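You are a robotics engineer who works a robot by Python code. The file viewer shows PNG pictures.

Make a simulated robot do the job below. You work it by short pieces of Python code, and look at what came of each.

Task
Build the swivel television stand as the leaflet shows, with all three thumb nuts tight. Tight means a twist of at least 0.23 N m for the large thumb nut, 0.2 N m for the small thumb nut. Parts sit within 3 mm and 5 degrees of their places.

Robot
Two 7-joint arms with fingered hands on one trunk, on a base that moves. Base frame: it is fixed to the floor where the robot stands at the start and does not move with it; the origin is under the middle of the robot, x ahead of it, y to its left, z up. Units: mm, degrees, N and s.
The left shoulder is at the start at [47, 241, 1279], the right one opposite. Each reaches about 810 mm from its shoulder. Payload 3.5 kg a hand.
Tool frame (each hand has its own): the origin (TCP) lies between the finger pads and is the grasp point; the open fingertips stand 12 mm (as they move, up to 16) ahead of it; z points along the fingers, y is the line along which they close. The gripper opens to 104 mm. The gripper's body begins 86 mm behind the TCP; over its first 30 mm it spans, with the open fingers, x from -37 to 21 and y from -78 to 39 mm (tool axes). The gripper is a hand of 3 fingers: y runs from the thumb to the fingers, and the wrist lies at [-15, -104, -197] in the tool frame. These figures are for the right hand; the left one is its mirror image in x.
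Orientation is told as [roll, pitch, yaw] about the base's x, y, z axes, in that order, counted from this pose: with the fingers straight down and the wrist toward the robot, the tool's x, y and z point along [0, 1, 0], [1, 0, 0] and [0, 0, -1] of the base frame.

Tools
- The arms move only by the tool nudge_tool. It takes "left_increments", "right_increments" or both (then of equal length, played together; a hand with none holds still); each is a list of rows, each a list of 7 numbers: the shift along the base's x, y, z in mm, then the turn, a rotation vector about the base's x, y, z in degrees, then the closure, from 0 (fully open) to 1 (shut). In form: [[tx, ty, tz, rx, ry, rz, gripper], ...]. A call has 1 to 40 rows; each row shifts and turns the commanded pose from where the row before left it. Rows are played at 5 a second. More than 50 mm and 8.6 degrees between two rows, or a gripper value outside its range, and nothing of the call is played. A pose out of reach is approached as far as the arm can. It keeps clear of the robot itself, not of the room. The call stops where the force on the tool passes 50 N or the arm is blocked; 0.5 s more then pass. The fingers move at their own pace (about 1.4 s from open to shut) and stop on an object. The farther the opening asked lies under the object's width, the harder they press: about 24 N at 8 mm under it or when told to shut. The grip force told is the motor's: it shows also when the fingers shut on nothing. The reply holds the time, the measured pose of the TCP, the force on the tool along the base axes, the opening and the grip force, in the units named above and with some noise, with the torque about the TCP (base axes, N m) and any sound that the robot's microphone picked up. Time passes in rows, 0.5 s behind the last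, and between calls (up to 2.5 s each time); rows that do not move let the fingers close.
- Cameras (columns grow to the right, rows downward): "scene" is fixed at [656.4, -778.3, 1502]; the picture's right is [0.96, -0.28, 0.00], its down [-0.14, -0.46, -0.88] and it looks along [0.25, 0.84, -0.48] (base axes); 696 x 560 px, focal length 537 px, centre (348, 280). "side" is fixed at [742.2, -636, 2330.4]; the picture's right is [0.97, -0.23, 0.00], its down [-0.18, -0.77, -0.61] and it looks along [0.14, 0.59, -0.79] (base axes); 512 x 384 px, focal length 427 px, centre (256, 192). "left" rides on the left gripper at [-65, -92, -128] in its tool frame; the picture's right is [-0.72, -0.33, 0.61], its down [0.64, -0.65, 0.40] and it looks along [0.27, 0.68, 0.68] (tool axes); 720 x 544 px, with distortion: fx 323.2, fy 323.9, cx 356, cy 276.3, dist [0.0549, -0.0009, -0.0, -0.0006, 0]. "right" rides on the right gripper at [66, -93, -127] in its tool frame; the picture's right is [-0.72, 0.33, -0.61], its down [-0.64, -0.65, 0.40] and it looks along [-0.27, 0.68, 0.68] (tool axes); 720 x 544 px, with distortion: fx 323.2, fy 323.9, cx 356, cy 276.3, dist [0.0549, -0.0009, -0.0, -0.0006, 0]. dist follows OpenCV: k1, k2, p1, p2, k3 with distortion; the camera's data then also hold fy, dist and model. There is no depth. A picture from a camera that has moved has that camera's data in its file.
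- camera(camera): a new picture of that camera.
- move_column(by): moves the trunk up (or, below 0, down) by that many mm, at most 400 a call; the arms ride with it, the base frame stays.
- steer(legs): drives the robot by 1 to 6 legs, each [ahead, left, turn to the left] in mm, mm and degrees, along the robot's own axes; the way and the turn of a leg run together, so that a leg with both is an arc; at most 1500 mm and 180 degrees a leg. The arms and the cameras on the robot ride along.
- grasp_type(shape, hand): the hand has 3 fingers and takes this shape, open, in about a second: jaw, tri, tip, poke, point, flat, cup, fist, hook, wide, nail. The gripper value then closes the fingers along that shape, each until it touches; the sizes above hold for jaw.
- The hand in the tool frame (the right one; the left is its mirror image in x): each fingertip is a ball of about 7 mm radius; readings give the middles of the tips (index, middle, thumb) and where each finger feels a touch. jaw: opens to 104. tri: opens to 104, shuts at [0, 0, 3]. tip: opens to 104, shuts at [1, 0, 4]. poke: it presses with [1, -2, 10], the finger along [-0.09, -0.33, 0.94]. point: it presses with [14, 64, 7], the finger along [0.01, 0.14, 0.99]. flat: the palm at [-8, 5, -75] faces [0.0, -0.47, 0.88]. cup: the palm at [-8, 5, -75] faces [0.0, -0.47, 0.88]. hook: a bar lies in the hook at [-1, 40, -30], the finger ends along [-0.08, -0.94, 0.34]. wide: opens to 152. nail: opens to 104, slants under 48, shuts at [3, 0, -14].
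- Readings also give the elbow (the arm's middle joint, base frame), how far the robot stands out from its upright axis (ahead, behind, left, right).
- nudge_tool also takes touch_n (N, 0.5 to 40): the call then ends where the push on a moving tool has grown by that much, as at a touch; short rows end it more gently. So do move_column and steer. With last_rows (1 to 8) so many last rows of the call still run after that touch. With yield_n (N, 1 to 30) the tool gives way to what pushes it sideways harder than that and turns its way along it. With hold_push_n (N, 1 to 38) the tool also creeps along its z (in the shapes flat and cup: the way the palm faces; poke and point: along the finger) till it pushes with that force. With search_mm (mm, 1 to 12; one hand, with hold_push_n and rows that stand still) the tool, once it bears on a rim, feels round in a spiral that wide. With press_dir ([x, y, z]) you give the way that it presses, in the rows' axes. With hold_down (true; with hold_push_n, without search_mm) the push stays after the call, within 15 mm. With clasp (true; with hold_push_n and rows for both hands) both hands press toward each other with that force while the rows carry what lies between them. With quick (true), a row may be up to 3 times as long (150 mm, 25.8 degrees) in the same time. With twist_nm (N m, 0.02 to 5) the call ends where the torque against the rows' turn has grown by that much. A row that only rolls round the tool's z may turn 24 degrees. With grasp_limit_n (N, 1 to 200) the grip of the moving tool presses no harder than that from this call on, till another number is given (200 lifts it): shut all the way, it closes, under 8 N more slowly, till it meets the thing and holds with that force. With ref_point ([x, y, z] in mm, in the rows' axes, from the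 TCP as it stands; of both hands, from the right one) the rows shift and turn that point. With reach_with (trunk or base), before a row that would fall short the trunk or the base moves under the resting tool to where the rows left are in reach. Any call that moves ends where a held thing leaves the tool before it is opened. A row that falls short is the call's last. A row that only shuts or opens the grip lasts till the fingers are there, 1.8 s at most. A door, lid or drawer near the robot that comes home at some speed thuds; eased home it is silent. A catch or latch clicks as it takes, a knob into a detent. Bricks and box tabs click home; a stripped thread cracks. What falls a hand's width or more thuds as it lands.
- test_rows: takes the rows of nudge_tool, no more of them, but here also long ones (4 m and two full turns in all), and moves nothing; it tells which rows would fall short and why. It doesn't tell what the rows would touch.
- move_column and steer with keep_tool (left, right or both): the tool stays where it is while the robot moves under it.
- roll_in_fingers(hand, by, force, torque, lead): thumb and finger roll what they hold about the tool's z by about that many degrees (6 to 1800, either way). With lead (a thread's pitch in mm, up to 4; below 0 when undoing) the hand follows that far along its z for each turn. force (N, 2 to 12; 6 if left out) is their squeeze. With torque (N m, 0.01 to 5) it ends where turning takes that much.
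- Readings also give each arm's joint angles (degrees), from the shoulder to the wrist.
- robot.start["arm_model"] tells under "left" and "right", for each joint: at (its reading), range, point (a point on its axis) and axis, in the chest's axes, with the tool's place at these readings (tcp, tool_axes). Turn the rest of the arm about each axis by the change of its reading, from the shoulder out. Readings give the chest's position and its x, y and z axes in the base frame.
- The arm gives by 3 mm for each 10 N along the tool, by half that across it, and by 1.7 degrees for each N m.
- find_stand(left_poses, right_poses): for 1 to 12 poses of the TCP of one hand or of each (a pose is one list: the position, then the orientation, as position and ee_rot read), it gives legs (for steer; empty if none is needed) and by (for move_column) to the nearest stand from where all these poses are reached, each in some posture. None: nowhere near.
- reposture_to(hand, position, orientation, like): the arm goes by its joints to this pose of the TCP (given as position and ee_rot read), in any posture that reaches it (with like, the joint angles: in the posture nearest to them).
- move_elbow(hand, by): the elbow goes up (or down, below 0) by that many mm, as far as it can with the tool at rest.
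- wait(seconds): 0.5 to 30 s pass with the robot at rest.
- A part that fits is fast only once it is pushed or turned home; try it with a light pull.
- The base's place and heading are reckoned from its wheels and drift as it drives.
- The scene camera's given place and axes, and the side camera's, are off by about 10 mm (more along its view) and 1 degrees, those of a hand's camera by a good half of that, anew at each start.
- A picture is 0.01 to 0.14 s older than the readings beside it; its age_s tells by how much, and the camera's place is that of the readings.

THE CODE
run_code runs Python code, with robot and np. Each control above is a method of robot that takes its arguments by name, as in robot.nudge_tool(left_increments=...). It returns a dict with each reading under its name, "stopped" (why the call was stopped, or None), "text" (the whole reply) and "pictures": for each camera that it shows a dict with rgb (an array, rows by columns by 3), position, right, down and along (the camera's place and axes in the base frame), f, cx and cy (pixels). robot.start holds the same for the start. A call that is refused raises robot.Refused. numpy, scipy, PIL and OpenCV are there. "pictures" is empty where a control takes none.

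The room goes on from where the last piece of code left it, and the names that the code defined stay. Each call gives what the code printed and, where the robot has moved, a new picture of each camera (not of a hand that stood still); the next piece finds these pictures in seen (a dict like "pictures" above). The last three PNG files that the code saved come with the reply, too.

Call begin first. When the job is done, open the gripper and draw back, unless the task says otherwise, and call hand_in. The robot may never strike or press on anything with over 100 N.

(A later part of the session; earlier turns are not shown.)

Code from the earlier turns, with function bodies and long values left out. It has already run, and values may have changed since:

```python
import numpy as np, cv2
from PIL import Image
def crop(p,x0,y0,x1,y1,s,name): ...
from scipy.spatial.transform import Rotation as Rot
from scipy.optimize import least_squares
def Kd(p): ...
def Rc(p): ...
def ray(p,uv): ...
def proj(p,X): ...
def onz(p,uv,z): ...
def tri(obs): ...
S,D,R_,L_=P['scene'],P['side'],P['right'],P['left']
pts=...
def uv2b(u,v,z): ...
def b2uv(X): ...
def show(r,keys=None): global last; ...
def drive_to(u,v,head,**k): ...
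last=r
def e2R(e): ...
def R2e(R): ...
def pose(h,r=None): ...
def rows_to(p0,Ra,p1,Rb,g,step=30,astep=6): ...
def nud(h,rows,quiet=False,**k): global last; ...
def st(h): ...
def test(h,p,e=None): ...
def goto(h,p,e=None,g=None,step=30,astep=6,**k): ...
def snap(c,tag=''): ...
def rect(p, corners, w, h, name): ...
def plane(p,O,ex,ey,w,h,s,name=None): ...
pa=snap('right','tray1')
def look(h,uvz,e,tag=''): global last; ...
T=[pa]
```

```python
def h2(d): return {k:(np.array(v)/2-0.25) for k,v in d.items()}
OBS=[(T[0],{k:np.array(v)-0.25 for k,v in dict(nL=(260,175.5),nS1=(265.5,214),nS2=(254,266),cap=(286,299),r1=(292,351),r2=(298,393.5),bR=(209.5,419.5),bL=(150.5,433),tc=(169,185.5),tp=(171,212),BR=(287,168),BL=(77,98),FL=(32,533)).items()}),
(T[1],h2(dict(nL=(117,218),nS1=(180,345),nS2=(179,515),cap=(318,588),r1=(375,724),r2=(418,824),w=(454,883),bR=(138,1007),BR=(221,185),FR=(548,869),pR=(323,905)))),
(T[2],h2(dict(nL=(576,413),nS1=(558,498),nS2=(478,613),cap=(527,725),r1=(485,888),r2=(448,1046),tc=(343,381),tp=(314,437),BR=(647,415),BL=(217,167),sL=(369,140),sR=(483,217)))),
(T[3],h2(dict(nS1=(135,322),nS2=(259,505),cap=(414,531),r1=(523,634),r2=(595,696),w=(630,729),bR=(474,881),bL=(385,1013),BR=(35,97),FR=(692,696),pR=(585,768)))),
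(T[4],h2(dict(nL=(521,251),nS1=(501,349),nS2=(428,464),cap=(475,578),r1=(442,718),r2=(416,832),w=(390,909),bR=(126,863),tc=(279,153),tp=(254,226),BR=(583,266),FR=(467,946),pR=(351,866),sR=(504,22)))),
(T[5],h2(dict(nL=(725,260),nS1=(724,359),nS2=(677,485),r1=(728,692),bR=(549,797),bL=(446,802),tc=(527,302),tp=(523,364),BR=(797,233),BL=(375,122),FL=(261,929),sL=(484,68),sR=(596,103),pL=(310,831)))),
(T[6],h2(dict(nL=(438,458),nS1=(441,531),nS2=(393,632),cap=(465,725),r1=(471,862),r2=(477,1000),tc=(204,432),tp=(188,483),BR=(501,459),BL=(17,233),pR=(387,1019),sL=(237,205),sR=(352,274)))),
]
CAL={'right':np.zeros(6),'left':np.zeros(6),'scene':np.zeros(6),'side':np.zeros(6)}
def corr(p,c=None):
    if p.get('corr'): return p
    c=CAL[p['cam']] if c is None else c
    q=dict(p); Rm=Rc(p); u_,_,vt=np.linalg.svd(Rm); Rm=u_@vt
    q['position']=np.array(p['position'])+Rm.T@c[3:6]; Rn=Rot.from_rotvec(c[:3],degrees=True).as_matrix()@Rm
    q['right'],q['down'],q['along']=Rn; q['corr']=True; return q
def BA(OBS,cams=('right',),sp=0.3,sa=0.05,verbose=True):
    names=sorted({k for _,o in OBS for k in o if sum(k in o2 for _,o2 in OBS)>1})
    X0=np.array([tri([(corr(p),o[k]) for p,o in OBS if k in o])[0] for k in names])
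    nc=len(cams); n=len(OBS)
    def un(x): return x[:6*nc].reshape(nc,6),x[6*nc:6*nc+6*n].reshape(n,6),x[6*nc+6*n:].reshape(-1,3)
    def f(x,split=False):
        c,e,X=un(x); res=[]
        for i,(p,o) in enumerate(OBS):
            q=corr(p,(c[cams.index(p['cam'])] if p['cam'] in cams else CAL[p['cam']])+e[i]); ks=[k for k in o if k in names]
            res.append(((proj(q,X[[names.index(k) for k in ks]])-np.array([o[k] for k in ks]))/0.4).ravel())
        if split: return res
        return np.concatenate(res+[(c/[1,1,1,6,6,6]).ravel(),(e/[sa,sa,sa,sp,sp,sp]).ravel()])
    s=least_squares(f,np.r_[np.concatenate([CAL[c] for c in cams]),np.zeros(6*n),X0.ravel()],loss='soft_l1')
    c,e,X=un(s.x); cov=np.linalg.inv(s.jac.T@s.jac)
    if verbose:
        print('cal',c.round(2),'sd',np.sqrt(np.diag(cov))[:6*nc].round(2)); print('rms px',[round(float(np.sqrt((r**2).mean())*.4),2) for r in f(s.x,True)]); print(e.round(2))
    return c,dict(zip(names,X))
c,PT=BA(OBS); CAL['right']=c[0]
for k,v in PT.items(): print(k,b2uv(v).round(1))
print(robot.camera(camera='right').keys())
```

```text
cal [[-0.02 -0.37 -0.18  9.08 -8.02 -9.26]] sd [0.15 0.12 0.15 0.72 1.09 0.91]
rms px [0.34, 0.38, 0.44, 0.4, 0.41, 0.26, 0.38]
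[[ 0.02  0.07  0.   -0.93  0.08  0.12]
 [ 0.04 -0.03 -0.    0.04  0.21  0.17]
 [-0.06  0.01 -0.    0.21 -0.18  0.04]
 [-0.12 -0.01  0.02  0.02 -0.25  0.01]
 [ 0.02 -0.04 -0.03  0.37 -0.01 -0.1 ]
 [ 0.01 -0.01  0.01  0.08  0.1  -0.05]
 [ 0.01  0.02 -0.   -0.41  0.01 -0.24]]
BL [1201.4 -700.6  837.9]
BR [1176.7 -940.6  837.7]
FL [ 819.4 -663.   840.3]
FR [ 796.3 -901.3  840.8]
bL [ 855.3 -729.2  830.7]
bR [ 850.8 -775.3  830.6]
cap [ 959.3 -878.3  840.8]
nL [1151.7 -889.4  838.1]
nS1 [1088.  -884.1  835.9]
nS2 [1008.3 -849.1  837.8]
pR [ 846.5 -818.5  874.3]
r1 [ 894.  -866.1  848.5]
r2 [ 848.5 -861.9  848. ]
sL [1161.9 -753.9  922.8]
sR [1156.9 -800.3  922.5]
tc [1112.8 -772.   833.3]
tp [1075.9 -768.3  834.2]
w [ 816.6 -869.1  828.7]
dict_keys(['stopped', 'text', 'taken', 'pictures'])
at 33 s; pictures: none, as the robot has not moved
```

```python
def mark(p,Xs,box,s,name=None,col=(255,0,0),rad=None,im=None):
    x0,y0,x1,y1=box
    if im is None: im=cv2.resize(np.ascontiguousarray(p['rgb'][y0:y1,x0:x1]),None,fx=s,fy=s,interpolation=cv2.INTER_CUBIC)
    if len(Xs):
        uv=proj(p,Xs)
        for X,q in zip(np.atleast_2d(Xs),uv):
            c=tuple(int(round(t*16)) for t in ((q[0]-x0+.5)*s-.5,(q[1]-y0+.5)*s-.5))
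            if max(map(abs,c))>1e6: continue
            rr=1.5 if rad is None else rad*p['f']/np.linalg.norm(X-p['position'])*s
            cv2.circle(im,c,int(rr*16),col,1,cv2.LINE_AA,4)
    if name: Image.fromarray(im).save(name)
    return im
last=robot.wait(seconds=0.5); p=snap('right'); tp,tR=pose('right')
tips=np.array(last['right_fingertips'])@tR.T+tp
im=mark(p,tips,(240,230,440,520),4,rad=7); mark(corr(p),tips,(240,230,440,520),4,'a.png',col=(0,255,0),rad=7,im=im)
print(tR.T@(p['position']-tp),tR.T@(corr(p)['position']-tp))
```

```text
[  65.80507383  -92.27087862 -127.22325737] [  66.9271312   -90.40900331 -142.31697357]
at 33 s; pictures: scene, side, a.png
```

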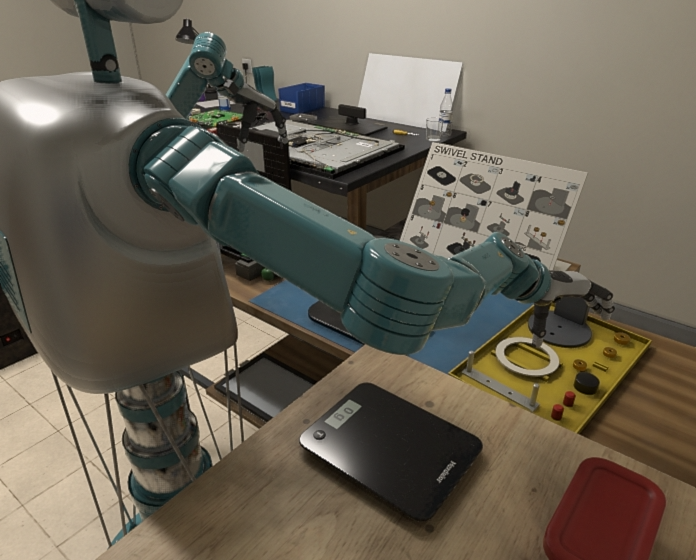

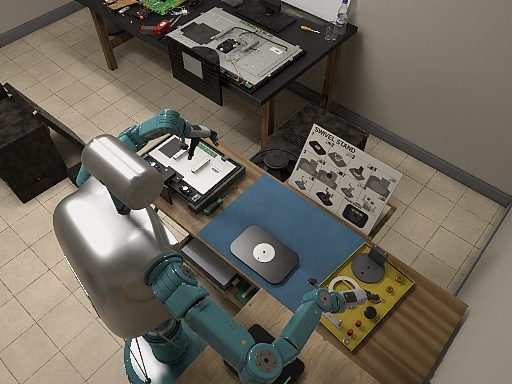

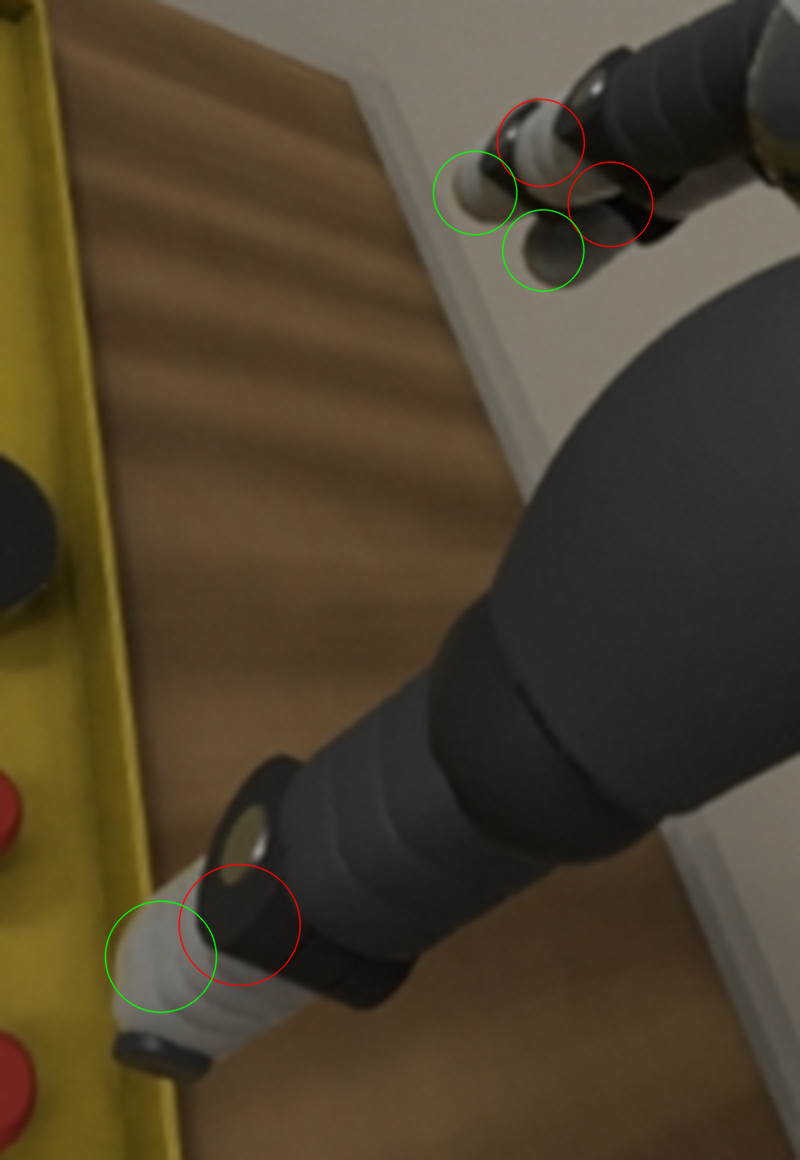

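```python
def look(h,uvz,e,tag=''):
    global last
    goto(h,uv2b(*uvz),e); last=robot.wait(seconds=1.2); return snap(h,tag)
goto('right',uv2b(900,-700,1020),[0,0,10])
B=[]
for t,e in [((900,-490,930),[0,0,36]),((900,-470,920),[0,0,80]),((900,-480,930),[0,20,10])]:
    r=test('right',uv2b(*t),e); print(r['text'][:150])
    if 'every row' in r['text']: B.append(look('right',t,e,'base')); print(b2uv(last['right_elbow']),last['right_joint angles'])
for i,pp in enumerate(B): Image.fromarray(pp['rgb']).resize((1440,1088),Image.LANCZOS).crop((0,0,900,1088)).save('abc'[i]+'.png')
```

```text
right stop: None |uv [ 901.1 -699.9 1019.8] [-0.1, 0.5, 9.8] F [-0.5, 0.8, 0.3] T [0.01, 0.01, -0.01] w 103.8 gf 0.0
every row is in reach
right fingertips at the last pose, as now bent (base frame): [[1059.0, 171.0, 927.0], [1070.0, 158.0, 926.0], [968.0, 97.0, 927.
right stop: None |uv [ 899.2 -490.5  929.5] [-0.2, -0.4, 35.6] F [-0.6, 0.0, -0.1] T [-0.03, -0.01, 0.04] w 103.8 gf 0.1
[ 586.04848546 -695.62278765 1123.        ] [47.0, 46.9, -61.7, 114.0, 29.6, -69.4, 52.6]
every row is in reach
right fingertips at the last pose, as now bent (base frame): [[1009.0, 207.0, 917.0], [1025.0, 205.0, 916.0], [995.0, 91.0, 918.
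right stop: None |uv [ 901.  -468.1  918.8] [0.2, -0.1, 80.1] F [0.1, -0.3, 0.3] T [0.05, -0.07, -0.02] w 103.8 gf 0.1
[ 602.955641   -705.18720563 1149.2       ] [55.4, 48.4, -68.3, 100.4, 69.4, -49.2, -8.4]
every row is in reach
right fingertips at the last pose, as now bent (base frame): [[1062.0, 155.0, 908.0], [1065.0, 138.0, 907.0], [955.0, 129.0, 950
right stop: None |uv [ 900.3 -482.6  932. ] [-0.2, 19.9, 10.0] F [0.4, 0.0, 0.0] T [-0.02, -0.01, 0.01] w 103.8 gf 0.1
[ 650.00968181 -659.64758284 1135.7       ] [57.9, 35.8, -64.3, 98.7, 45.8, -90.4, 69.1]
at 45 s; pictures: scene, right, side, a.png, b.png, c.png
```

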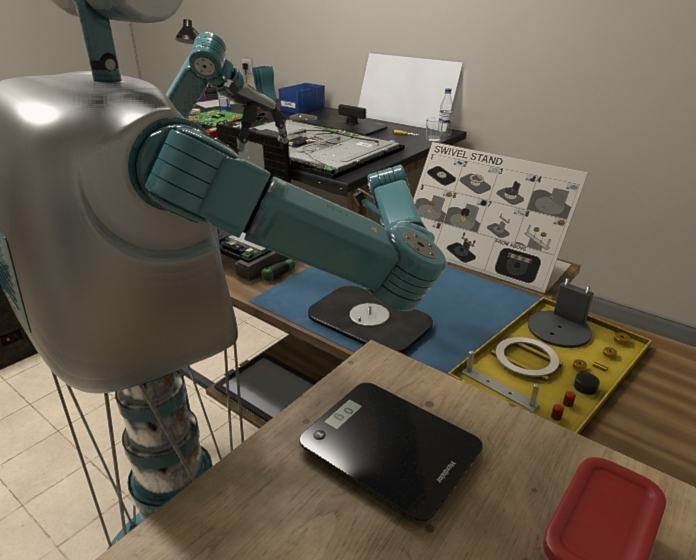

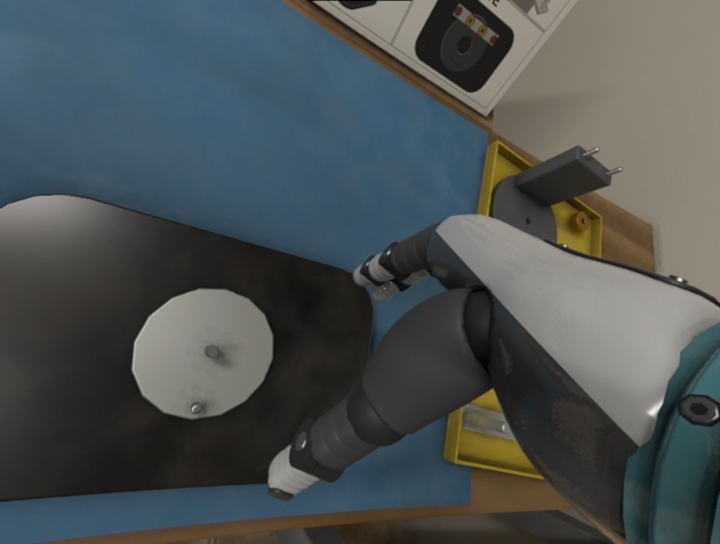

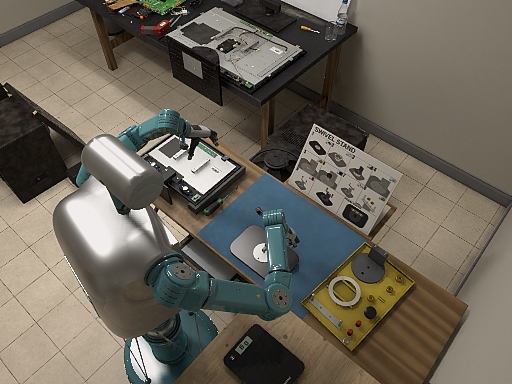

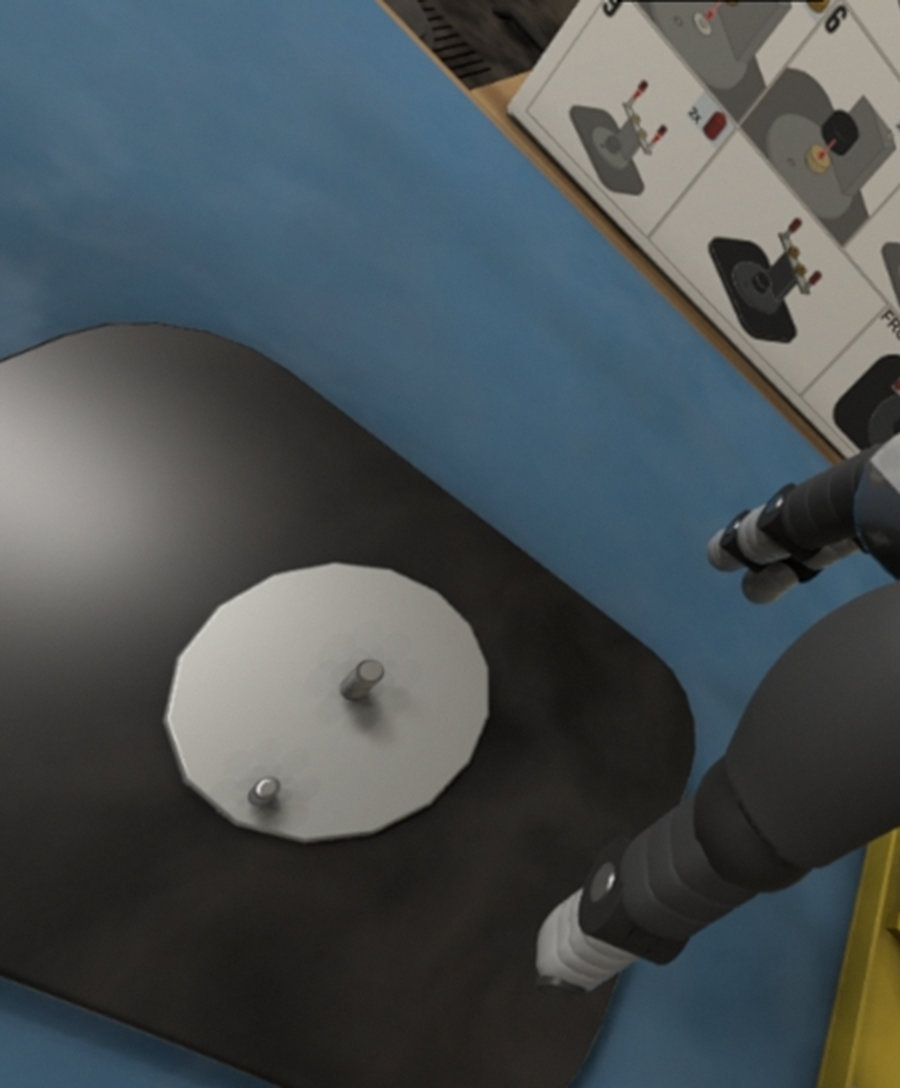

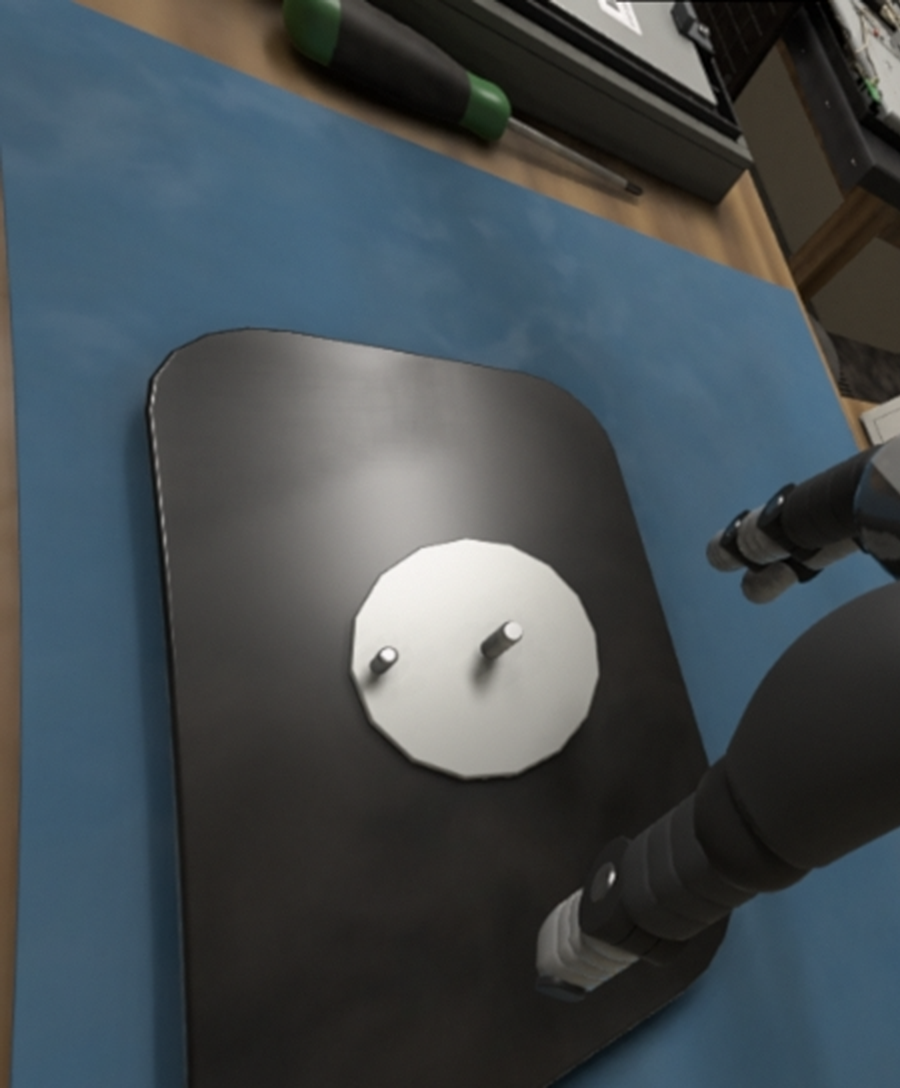

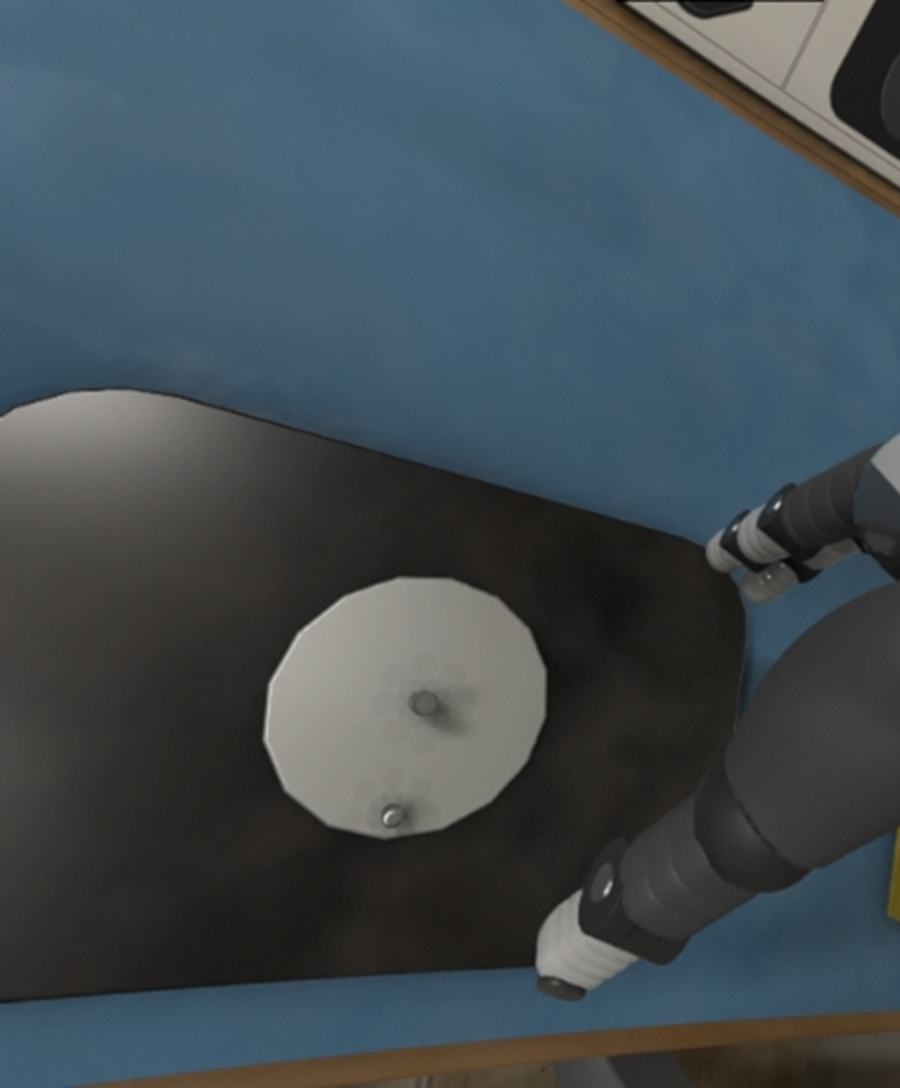

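```python
OBS+= [(B[0],h2(dict(stud=(370,671),pin=(267,787),lBL=(509,112)))),(B[1],h2(dict(stud=(512,631),pin=(388,655),matBL=(795,291)))),(B[2],{**h2(dict(stud=(424,703),pin=(392,817))),'BL':np.array((497.5,140)),'FL':np.array((443.5,458.5)),'BR':np.array((601,217)),'nL':np.array((582.5,220.5)),'tc':np.array((527.5,220.5)),'lBR':np.array((485,117))})]
OBS[2][1]['lBR']=np.array((212,126))/2-.25; OBS[5][1]['lBR']=np.array((358,70))/2-.25
c,PT=BA(OBS); CAL['right']=c[0]
for k,v in PT.items(): print(k,b2uv(v).round(1))
S['cam']='scene';D['cam']='side'
def c5(x,y): return np.array([440+x/5-.4,270+y/5-.4])
def c4(x,y): return np.array([190+x/4-.375,110+y/4-.375])
So=dict(BL=c5(518,135),BR=c5(1060,352),FL=c5(42,515),nL=c5(912,333),nS1=c5(853,402),nS2=c5(703,464),tc=c5(598,284),tp=c5(561,319),bL=c5(241,555),bR=c5(351,615),r1=c5(650,620),r2=c5(590,686),sL=c5(635,46),sR=c5(740,87),pR=c5(481,574),stud=np.array((369.7,307)),lBR=c5(527,115))
Do=dict(BL=c4(702,528),BR=c4(902,688),FL=c4(443,771),FR=c4(650,968),tc=c4(713,630),tp=c4(690,653),bL=c4(523,791),bR=c4(560,827),w=c4(625,925),nL=c4(840,674),nS1=c4(800,717),cap=c4(723,806),stud=c4(297,563),lBR=c4(714,499))
def pnp(p,o):
    ks=[k for k in o if k in PT]
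    f=lambda c:np.r_[((proj(corr(p,c),np.array([PT[k] for k in ks]))-np.array([o[k] for k in ks]))/.5).ravel(),c/[1.5,1.5,1.5,20,20,20]]
    s=least_squares(f,np.zeros(6),loss='soft_l1'); print(s.x.round(2),(f(s.x)[:-6]*.5).round(1)); return s.x
CAL['scene']=pnp(S,So); CAL['side']=pnp(D,Do)
for k,o in pts.items():
    X,e=tri([(corr(a),b) for a,b in o[:2]]); print(k,b2uv(X).round(),e)
```

```text
cal [[ 0.2  -0.36 -0.21  9.34 -8.71 -8.22]] sd [0.14 0.09 0.09 0.65 0.9  0.79]
rms px [0.42, 0.37, 0.52, 0.42, 0.41, 0.84, 0.38, 0.15, 0.11, 0.32]
[[ 0.03  0.05 -0.03 -0.76 -0.04 -0.02]
 [ 0.03 -0.01  0.01 -0.07  0.22  0.12]
 [-0.05  0.03  0.01  0.18 -0.14 -0.16]
 [-0.11 -0.04  0.01  0.04 -0.54  0.18]
 [ 0.04 -0.04 -0.02  0.45  0.09 -0.03]
 [-0.02 -0.03  0.    0.12  0.04  0.19]
 [-0.01  0.   -0.03 -0.24 -0.09 -0.29]
 [ 0.02  0.02  0.01 -0.17  0.16 -0.15]
 [ 0.   -0.03  0.    0.33  0.03  0.1 ]
 [ 0.01  0.05  0.03 -0.08  0.03 -0.  ]]
BL [1196.8 -702.2  841.4]
BR [1173.3 -939.8  839.6]
FL [ 818.7 -663.   830.4]
FR [ 796.4 -900.7  842.1]
bL [ 855.2 -729.8  830.6]
bR [ 850.9 -775.5  831.9]
cap [ 958.5 -877.9  842.5]
lBR [1236.5 -692.6  827.8]
nL [1148.3 -888.9  840.5]
nS1 [1085.9 -883.9  837.7]
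nS2 [1007.1 -849.1  839.4]
pR [ 846.6 -818.5  875.5]
pin [ 852.8 -427.4  853.9]
r1 [ 893.7 -865.9  849.8]
r2 [ 848.5 -861.6  849.3]
sL [1158.9 -755.   924.2]
sR [1154.1 -800.9  923.8]
stud [ 888.6 -427.1  862.8]
tc [1110.  -772.6  836.2]
tp [1074.1 -769.   836.2]
w [ 816.6 -868.6  830.1]
[ 0.96  1.27  0.2   6.19 -4.44  4.28] [ 0.   0.2 -0.2 -0.6 -1.   4.6 -0.  -0.4  0.1  0.4 -0.3 -0.   0.2 -0.3
 -0.1 -0.3  0.1  0.9  0.1 -0.3 -0.1 -0.4  0.3 -0.5  0.6  0.5  0.6  0.
 -0.1  0.5  0.1 -0.8 -0.4  0.9]
[ 0.26  0.18  0.67  4.93 -8.4  -0.94] [-0.1 -0.1 -0.3 -0.1 -0.5  1.  -1.  -1.3  0.2 -0.1  0.1 -0.1  0.   0.3
  0.3  0.   0.1 -0.1  0.1 -0.2  0.4 -0.1  0.4  0.7  0.1 -0.8 -0.5  1.3]
base stud [ 890. -426.  841.] [0.5, 0.5]
near table corner [ 741. -542.  908.] [0.8, 0.8]
mat FL [ 776. -160.  829.] [1.0, 1.0]
mat BL [1209. -156.  829.] [2.2, 2.2]
tray FL [ 822. -665.  839.] [0.0, 0.0]
tray BL [1192. -705.  844.] [1.7, 1.7]
tray BR [1173. -940.  838.] [0.8, 0.8]
bench FL [761. 321. 832.] [1.5, 1.5]
leaf TL [1383. -272. 1092.] [0.9, 0.9]
leaf TR [1378. -694. 1092.] [0.2, 0.2]
leaf BR [1245. -690.  827.] [0.5, 0.5]
leaf BL [1235. -273.  829.] [0.3, 0.3]
cap [ 955. -878.  848.] [0.2, 0.2]
at 45 s; pictures: none, as the robot has not moved
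```

```python
del OBS[-1][1]['FL']
c,PT=BA(OBS,verbose=False); CAL['right']=c[0]; print(c)
goto('right',uv2b(900,-500,1060),[0,0,20])
r=drive_to(492,-275,46,touch_n=8)
print(r['chest position'],b2uv(r['chest position']))
for t,e in [((1156,-778,900),[0,0,30]),((1156,-778,980),[0,0,30]),((1148,-889,830),[0,0,0]),((1086,-884,830),[0,0,0]),((816,-868,830),[0,0,-20]),((889,-427,850),[0,0,36]),((935,-427,960),[0,0,36])]:
    r=test('right',uv2b(*t),e); print(t,e,r['text'].split('\n')[0])
```

```text
[[ 0.0816743  -0.3248405  -0.21583302  9.07672972 -7.99033505 -7.70190136]]
right stop: None |uv [ 898.4 -498.3 1060. ] [-0.1, -0.1, 19.9] F [-0.5, 0.9, 0.0] T [0.0, 0.0, 0.03] w 103.8 gf 0.1
stopped: None
left [697.5, 540.3, 1151.1] [0.0, 0.0, 46.5] F [0.1, 0.2, 0.0] T [-0.02, 0.02, 0.01] w 103.7 gf 0.1
right [1030.0, 283.9, 1061.2] [-0.1, 0.3, 40.7] F [0.4, -0.1, 0.3] T [0.02, 0.0, 0.01] w 103.8 gf 0.0
[560.2, 71.0, 46.4] [ 494.94407316 -271.83709173   46.4       ]
[578.0, 88.3, 1281.1] [ 519.51326053 -268.30367522 1281.1       ]
(1156, -778, 900) [0, 0, 30] every row is in reach
(1156, -778, 980) [0, 0, 30] every row is in reach
(1148, -889, 830) [0, 0, 0] right hand would fall short: row 12, 13 (row 12: the arm is stretched; short by 20.0 mm and 1.0 degrees; the last pose is in reach with the trunk moved by -100.0 mm; with reach_with the robot looks for a place from which the rows are in reach)
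(1086, -884, 830) [0, 0, 0] right hand would fall short: row 13 (row 13: the arm is stretched; short by 4.0 mm and 0.0 degrees; the last pose is in reach with the trunk moved by -100.0 mm; with reach_with the robot looks for a place from which the rows are in reach)
(816, -868, 830) [0, 0, -20] every row is in reach
(889, -427, 850) [0, 0, 36] every row is in reach
(935, -427, 960) [0, 0, 36] every row is in reach
at 52 s; pictures: scene, right, left, side
```

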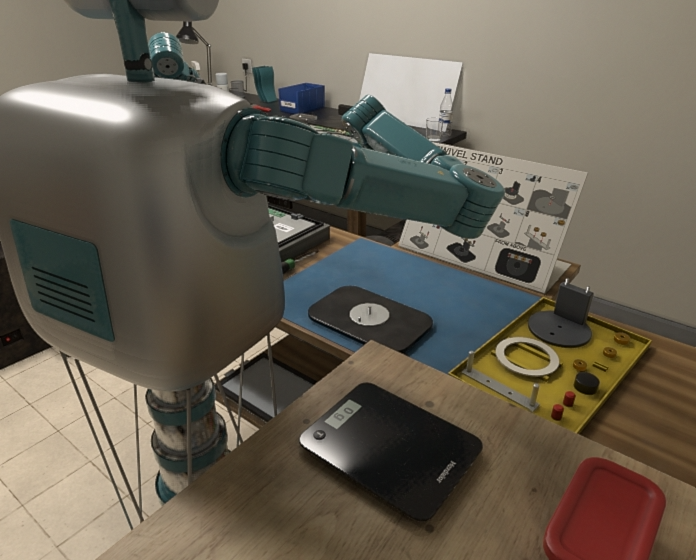

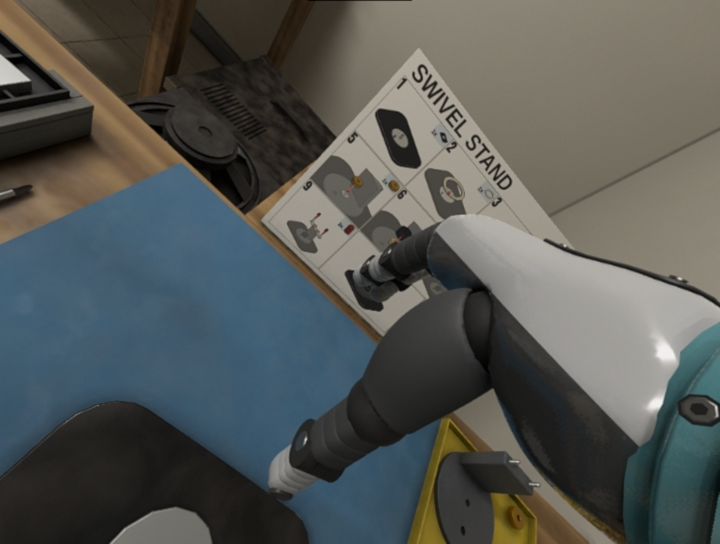

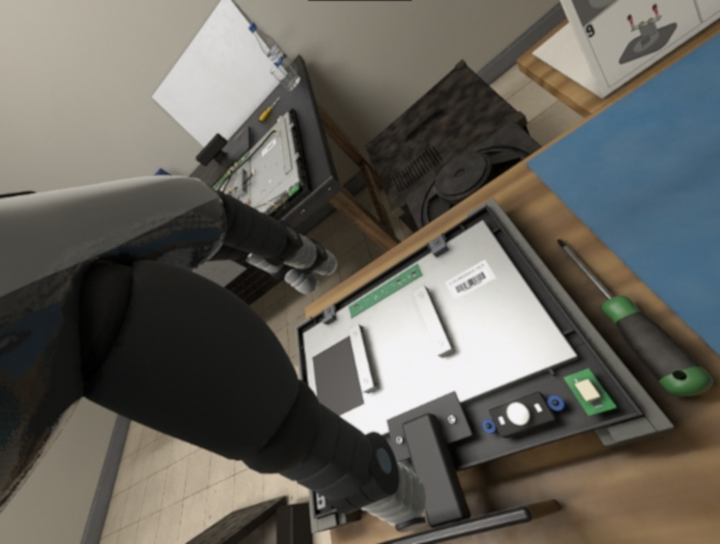

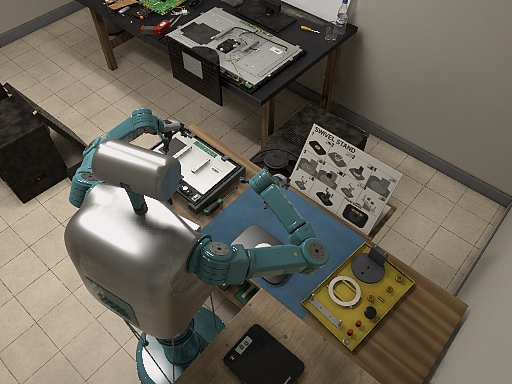

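```python
T2=[look('right',(900,-800,1000),[10,25,0],'tray')]
BL_=[]
goto('left',uv2b(900,-150,1080),[0,0,20])
for t,e in [((900,-350,930),[0,0,20]),((900,-350,920),[0,0,-25]),((900,-350,930),[0,20,40])]:
    r=test('left',uv2b(*t),e); print(r['text'].split('\n')[0])
    if 'every row' in r['text']: BL_.append(look('left',t,e,'base')); print(b2uv(last['left_elbow']),last['left_joint angles'])
for i,pp in enumerate(BL_): Image.fromarray(pp['rgb']).resize((1440,1088),Image.LANCZOS).crop((540,0,1440,1088)).save('abc'[i]+'.png')
```

```text
right stop: None |uv [ 899.5 -800.1  999.1] [10.3, 24.7, 0.3] F [-0.4, 0.3, 0.4] T [0.02, 0.02, 0.04] w 103.8 gf 0.0
left stop: None |uv [ 899.7 -150.  1079.3] [0.0, 0.0, 20.0] F [-0.7, -0.4, 0.5] T [-0.02, -0.02, -0.01] w 103.7 gf 0.0
every row is in reach
left stop: None |uv [ 898.6 -350.4  930.1] [0.0, 0.2, 20.1] F [0.8, -0.2, -0.4] T [-0.02, 0.01, -0.01] w 103.7 gf 0.1
[ 743.70123139  -35.27319713 1109.4       ] [58.7, -4.3, -85.8, 92.7, 20.7, -82.5, 66.8]
every row is in reach
left stop: None |uv [ 900.6 -349.8  919.4] [-0.1, -0.2, -24.9] F [0.3, 0.2, 0.6] T [-0.01, -0.02, -0.01] w 103.7 gf 0.2
[ 763.00814556   10.52519875 1144.8       ] [67.6, 3.1, -90.5, 87.2, 53.0, -50.9, 17.4]
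every row is in reach
left stop: None |uv [ 900.8 -348.   931.1] [0.2, 20.1, 39.8] F [0.3, -0.7, -0.1] T [0.0, 0.04, 0.0] w 103.7 gf 0.1
[ 763.40175524  -74.67864548 1154.2       ] [67.6, -13.2, -84.6, 72.7, 45.1, -89.1, 76.8]
at 69 s; pictures: scene, right, left, side, a.png, b.png, c.png
```

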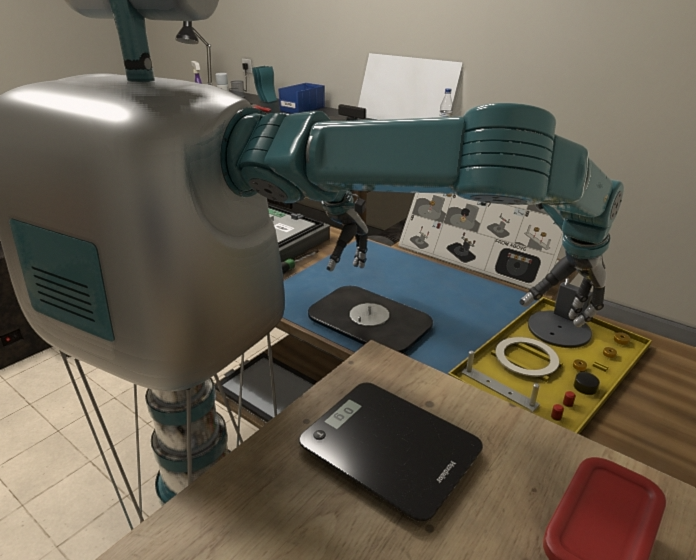

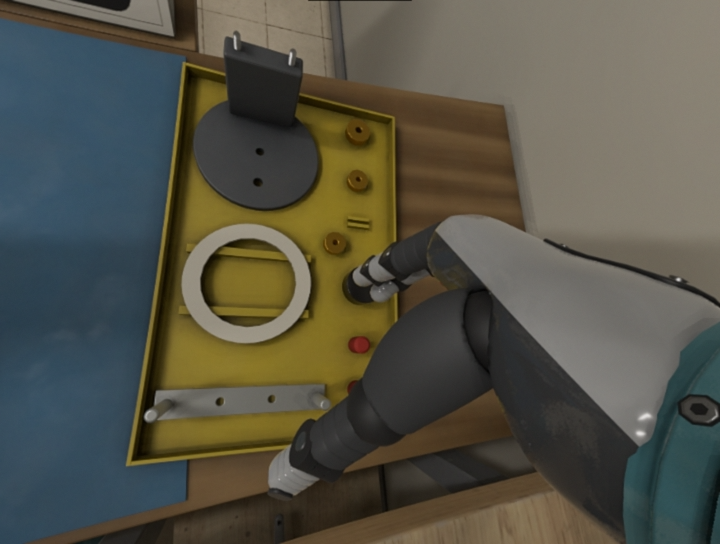

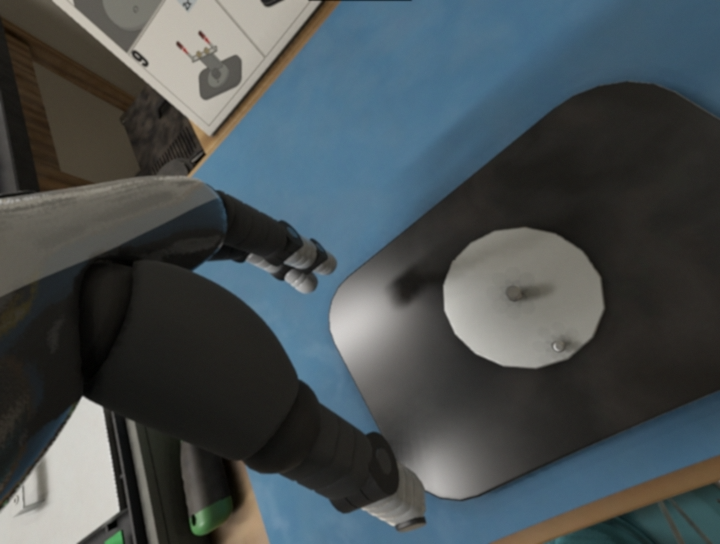

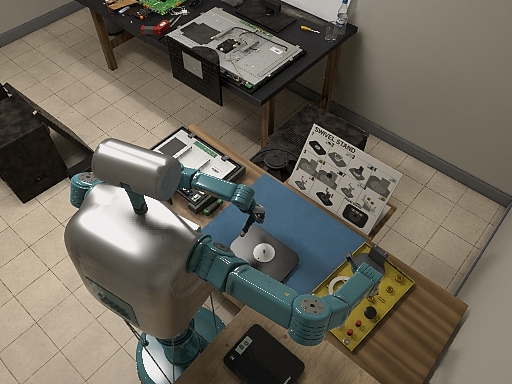

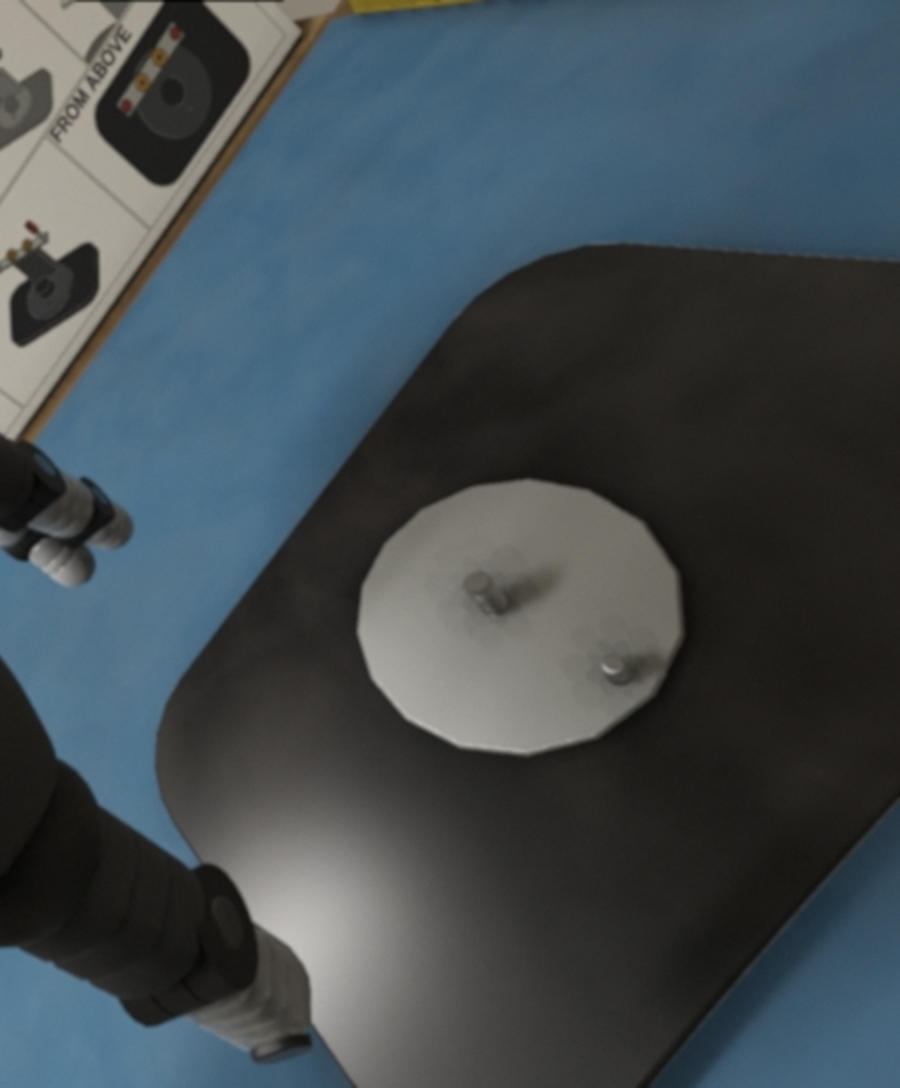

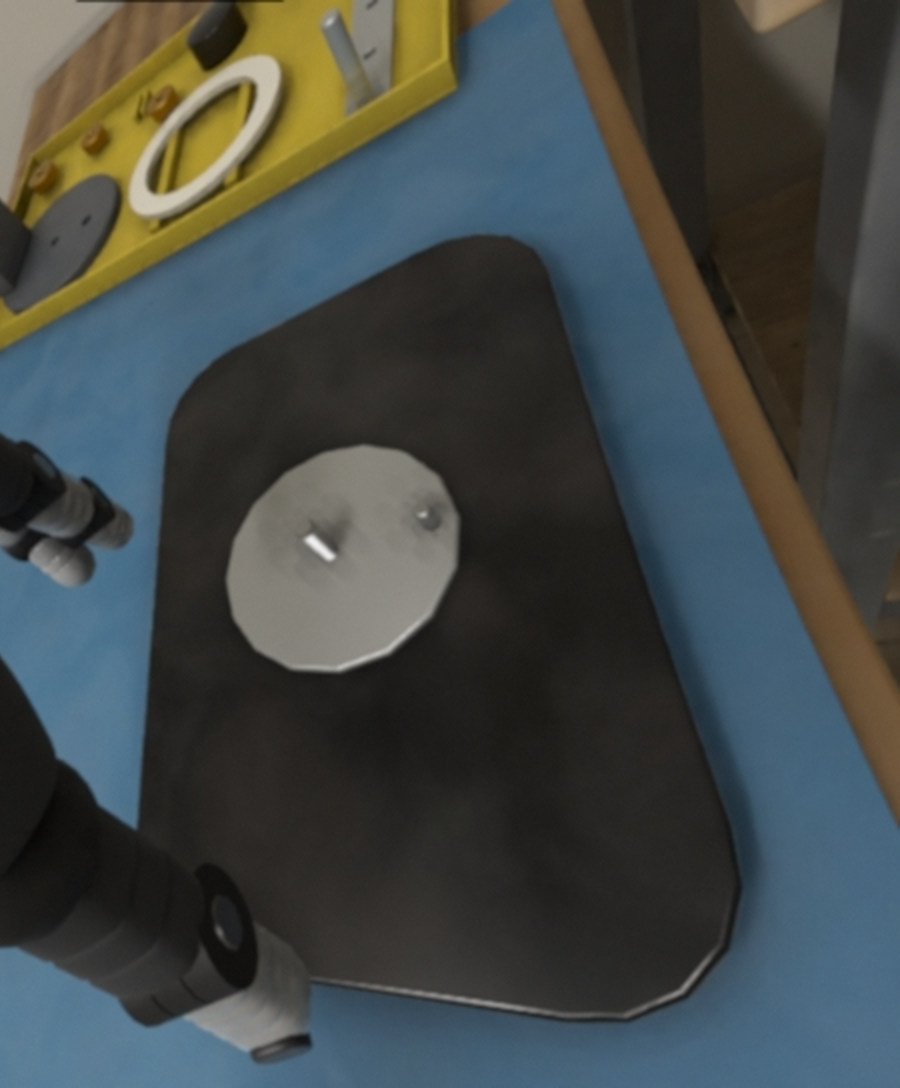

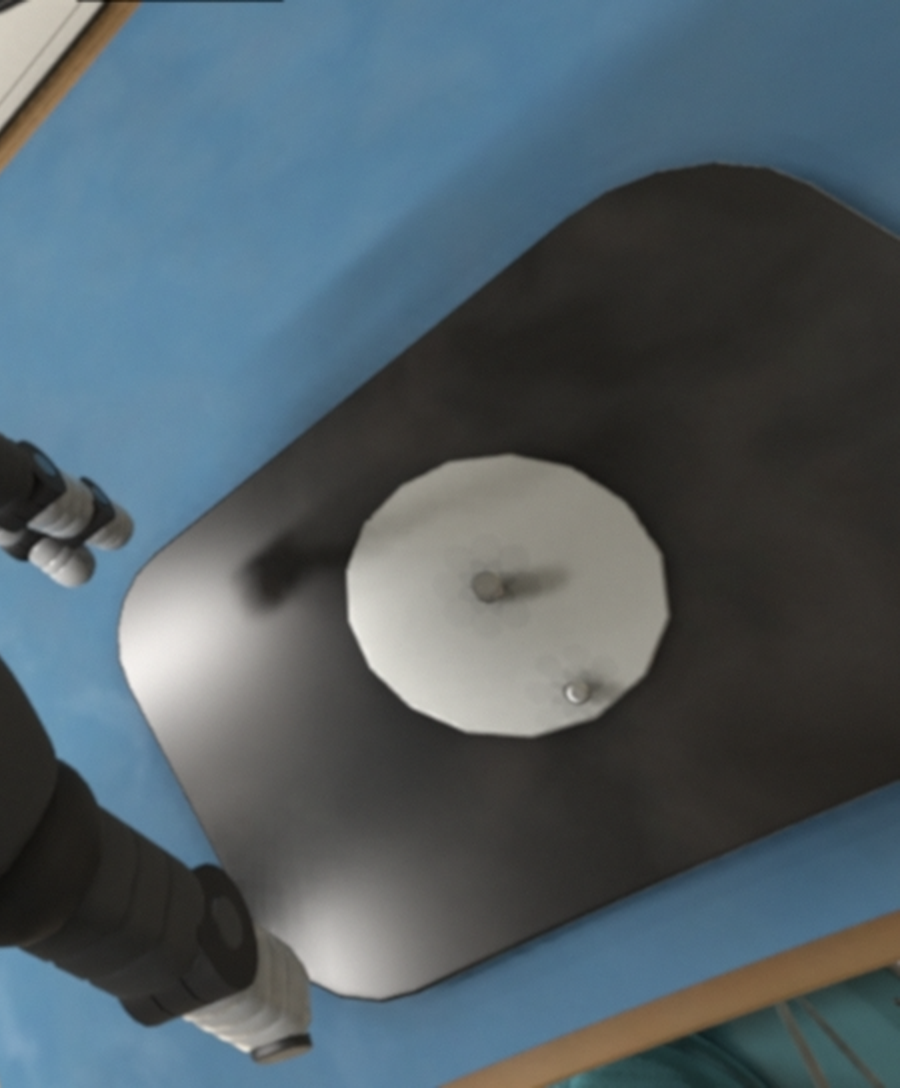

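```python
goto('left',uv2b(900,-170,1020),[0,0,0])
goto('right',uv2b(900,-600,1020),[0,10,10])
B2=[look('right',(900,-490,930),[0,0,30],'base'),look('right',(900,-470,920),[0,0,75],'base')]
print(b2uv(last['right_elbow']),last['right_joint angles'])
from scipy.ndimage import map_coordinates, gaussian_filter
def edges(p,X,Tn,rng=4,chan=None,sign=0,minmag=3):
    """X 3D contour pts, Tn 3D tangents; returns image normals, found pts, ok"""
    a=proj(p,X); b=proj(p,X+Tn*0.2); t=b-a; t/=np.linalg.norm(t,axis=1,keepdims=True)+1e-9; n=np.c_[t[:,1],-t[:,0]]
    im=p['rgb'].astype(float); s=np.arange(-rng,rng+.01,.25)
    chs=[im[...,i] for i in range(3)] if chan is None else [im@np.array(chan,float)]
    prof=[]
    for ch in chs:
        acc=0
        for o in (-1,0,1):
            q=a[:,None]+s[None,:,None]*n[:,None]+o*t[:,None]*0.8
            acc=acc+map_coordinates(ch,[q[...,1],q[...,0]],order=1,mode='nearest')/3
        prof.append(gaussian_filter(acc,(0,2.5),order=(0,1),mode='nearest')*4)
    g=np.sqrt(sum(x**2 for x in prof)) if not sign else sign*prof[0]
    k=g.argmax(1); ok=(k>0)&(k<len(s)-1)&(g.max(1)>minmag)&(a[:,0]>2)&(a[:,0]<im.shape[1]-3)&(a[:,1]>2)&(a[:,1]<im.shape[0]-3)
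    k=np.clip(k,1,len(s)-2); i=np.arange(len(k)); y0,y1,y2=g[i,k-1],g[i,k],g[i,k+1]
    off=s[k]+.25*np.clip(.5*(y0-y2)/(y0-2*y1+y2-1e-9),-1,1)
    return n,a+off[:,None]*n,ok
def circ(c,r,n=48,a0=0,a1=360,sides=None,ph=0,R=np.eye(3)):
    a=np.radians(np.linspace(a0,a1,n,endpoint=(a1-a0)<360)); 
    if sides:
        seg=2*np.pi/sides; a=a+np.radians(ph)+seg/6; m=(a-np.radians(ph))%seg-seg/2; rr=r*np.cos(seg/2)/np.cos(m); ta=a-m
    else: rr=r+0*a; ta=a
    return np.array(c)+np.c_[rr*np.cos(a),rr*np.sin(a),0*a]@R.T, np.c_[-np.sin(ta),np.cos(ta),0*a]@R.T
def efit(ps,model,x0,rngs=(6,3,2),prior=None,**k):
    x=np.array(x0,float)
    for rng in rngs:
        data=[]
        for j,p in enumerate(ps):
            X,Tn=model(x,j); data.append(edges(p,X,Tn,rng,**k))
        def f(x):
            r=[(((proj(p,model(x,j)[0])-q)*n).sum(1))[ok] for j,(p,(n,q,ok)) in enumerate(zip(ps,data))]
            if prior is not None: r.append((x-x0)/np.array(prior))
            return np.concatenate(r)
        s=least_squares(f,x,loss='cauchy',f_scale=.4); x=s.x
    return x,round(float(np.median(np.abs(s.fun))),2),[int(d[2].sum()) for d in data]
def drawm(p,X,s=5,pad=20,name=None,box=None):
    uv=proj(p,X); H,W=p['rgb'].shape[:2]
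    box=box or (int(max(0,uv[:,0].min()-pad)),int(max(0,uv[:,1].min()-pad)),int(min(W,uv[:,0].max()+pad)),int(min(H,uv[:,1].max()+pad)))
    return mark(p,X,box,s,name,col=(255,0,255))
hubm=lambda x,j:circ(x[:3],x[3],48,sides=16,ph=x[4])
s0=PT['stud']
best=min((efit([corr(b) for b in B],hubm,[s0[0],s0[1],842,44,ph],rngs=(8,4,2,2)) for ph in (0,7,14)),key=lambda t:t[1]); print(best,b2uv(best[0][:3]))
HUB0=best[0]
best=efit([corr(b) for b in B2],hubm,HUB0,rngs=(14,8,4,2,2)); print(best,b2uv(best[0][:3])); HUB=best[0]
for b,nm in zip(B2,'ab'): drawm(corr(b),hubm(HUB,0)[0],name=nm+'.png')
```

```text
left stop: None |uv [ 900.6 -172.6 1019.8] [0.0, 0.1, 0.4] F [0.1, -0.3, 0.4] T [0.03, 0.02, -0.01] w 103.7 gf 0.0
right stop: None |uv [ 900.8 -599.2 1019.7] [0.2, 10.0, 9.4] F [0.6, 0.3, -0.1] T [0.01, 0.01, -0.02] w 103.8 gf 0.0
right stop: None |uv [ 900.7 -489.5  929.9] [-0.7, 0.2, 30.4] F [0.1, -0.5, 1.1] T [-0.03, -0.02, 0.01] w 103.8 gf 0.0
right stop: None |uv [ 900.2 -469.9  920.3] [0.5, -0.5, 75.1] F [-0.5, 0.3, 1.1] T [-0.02, 0.0, 0.0] w 103.8 gf 0.0
[ 693.86832763 -773.83488155 1214.2       ] [38.3, 77.9, -67.5, 129.4, 36.8, -40.0, 39.3]
(array([970.02404043, 176.61011852, 843.55036783,  43.73027014,
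        -8.26257679]), 0.27, [48, 48, 48]) [ 888.57475673 -427.28523807  843.55036783]
(array([967.37831432, 178.18316786, 847.25837888,  42.56895541,
        -8.03930311]), 0.32, [48, 48]) [ 887.35893455 -424.45749563  847.25837888]
at 79 s; pictures: scene, right, left, side, a.png, b.png
```

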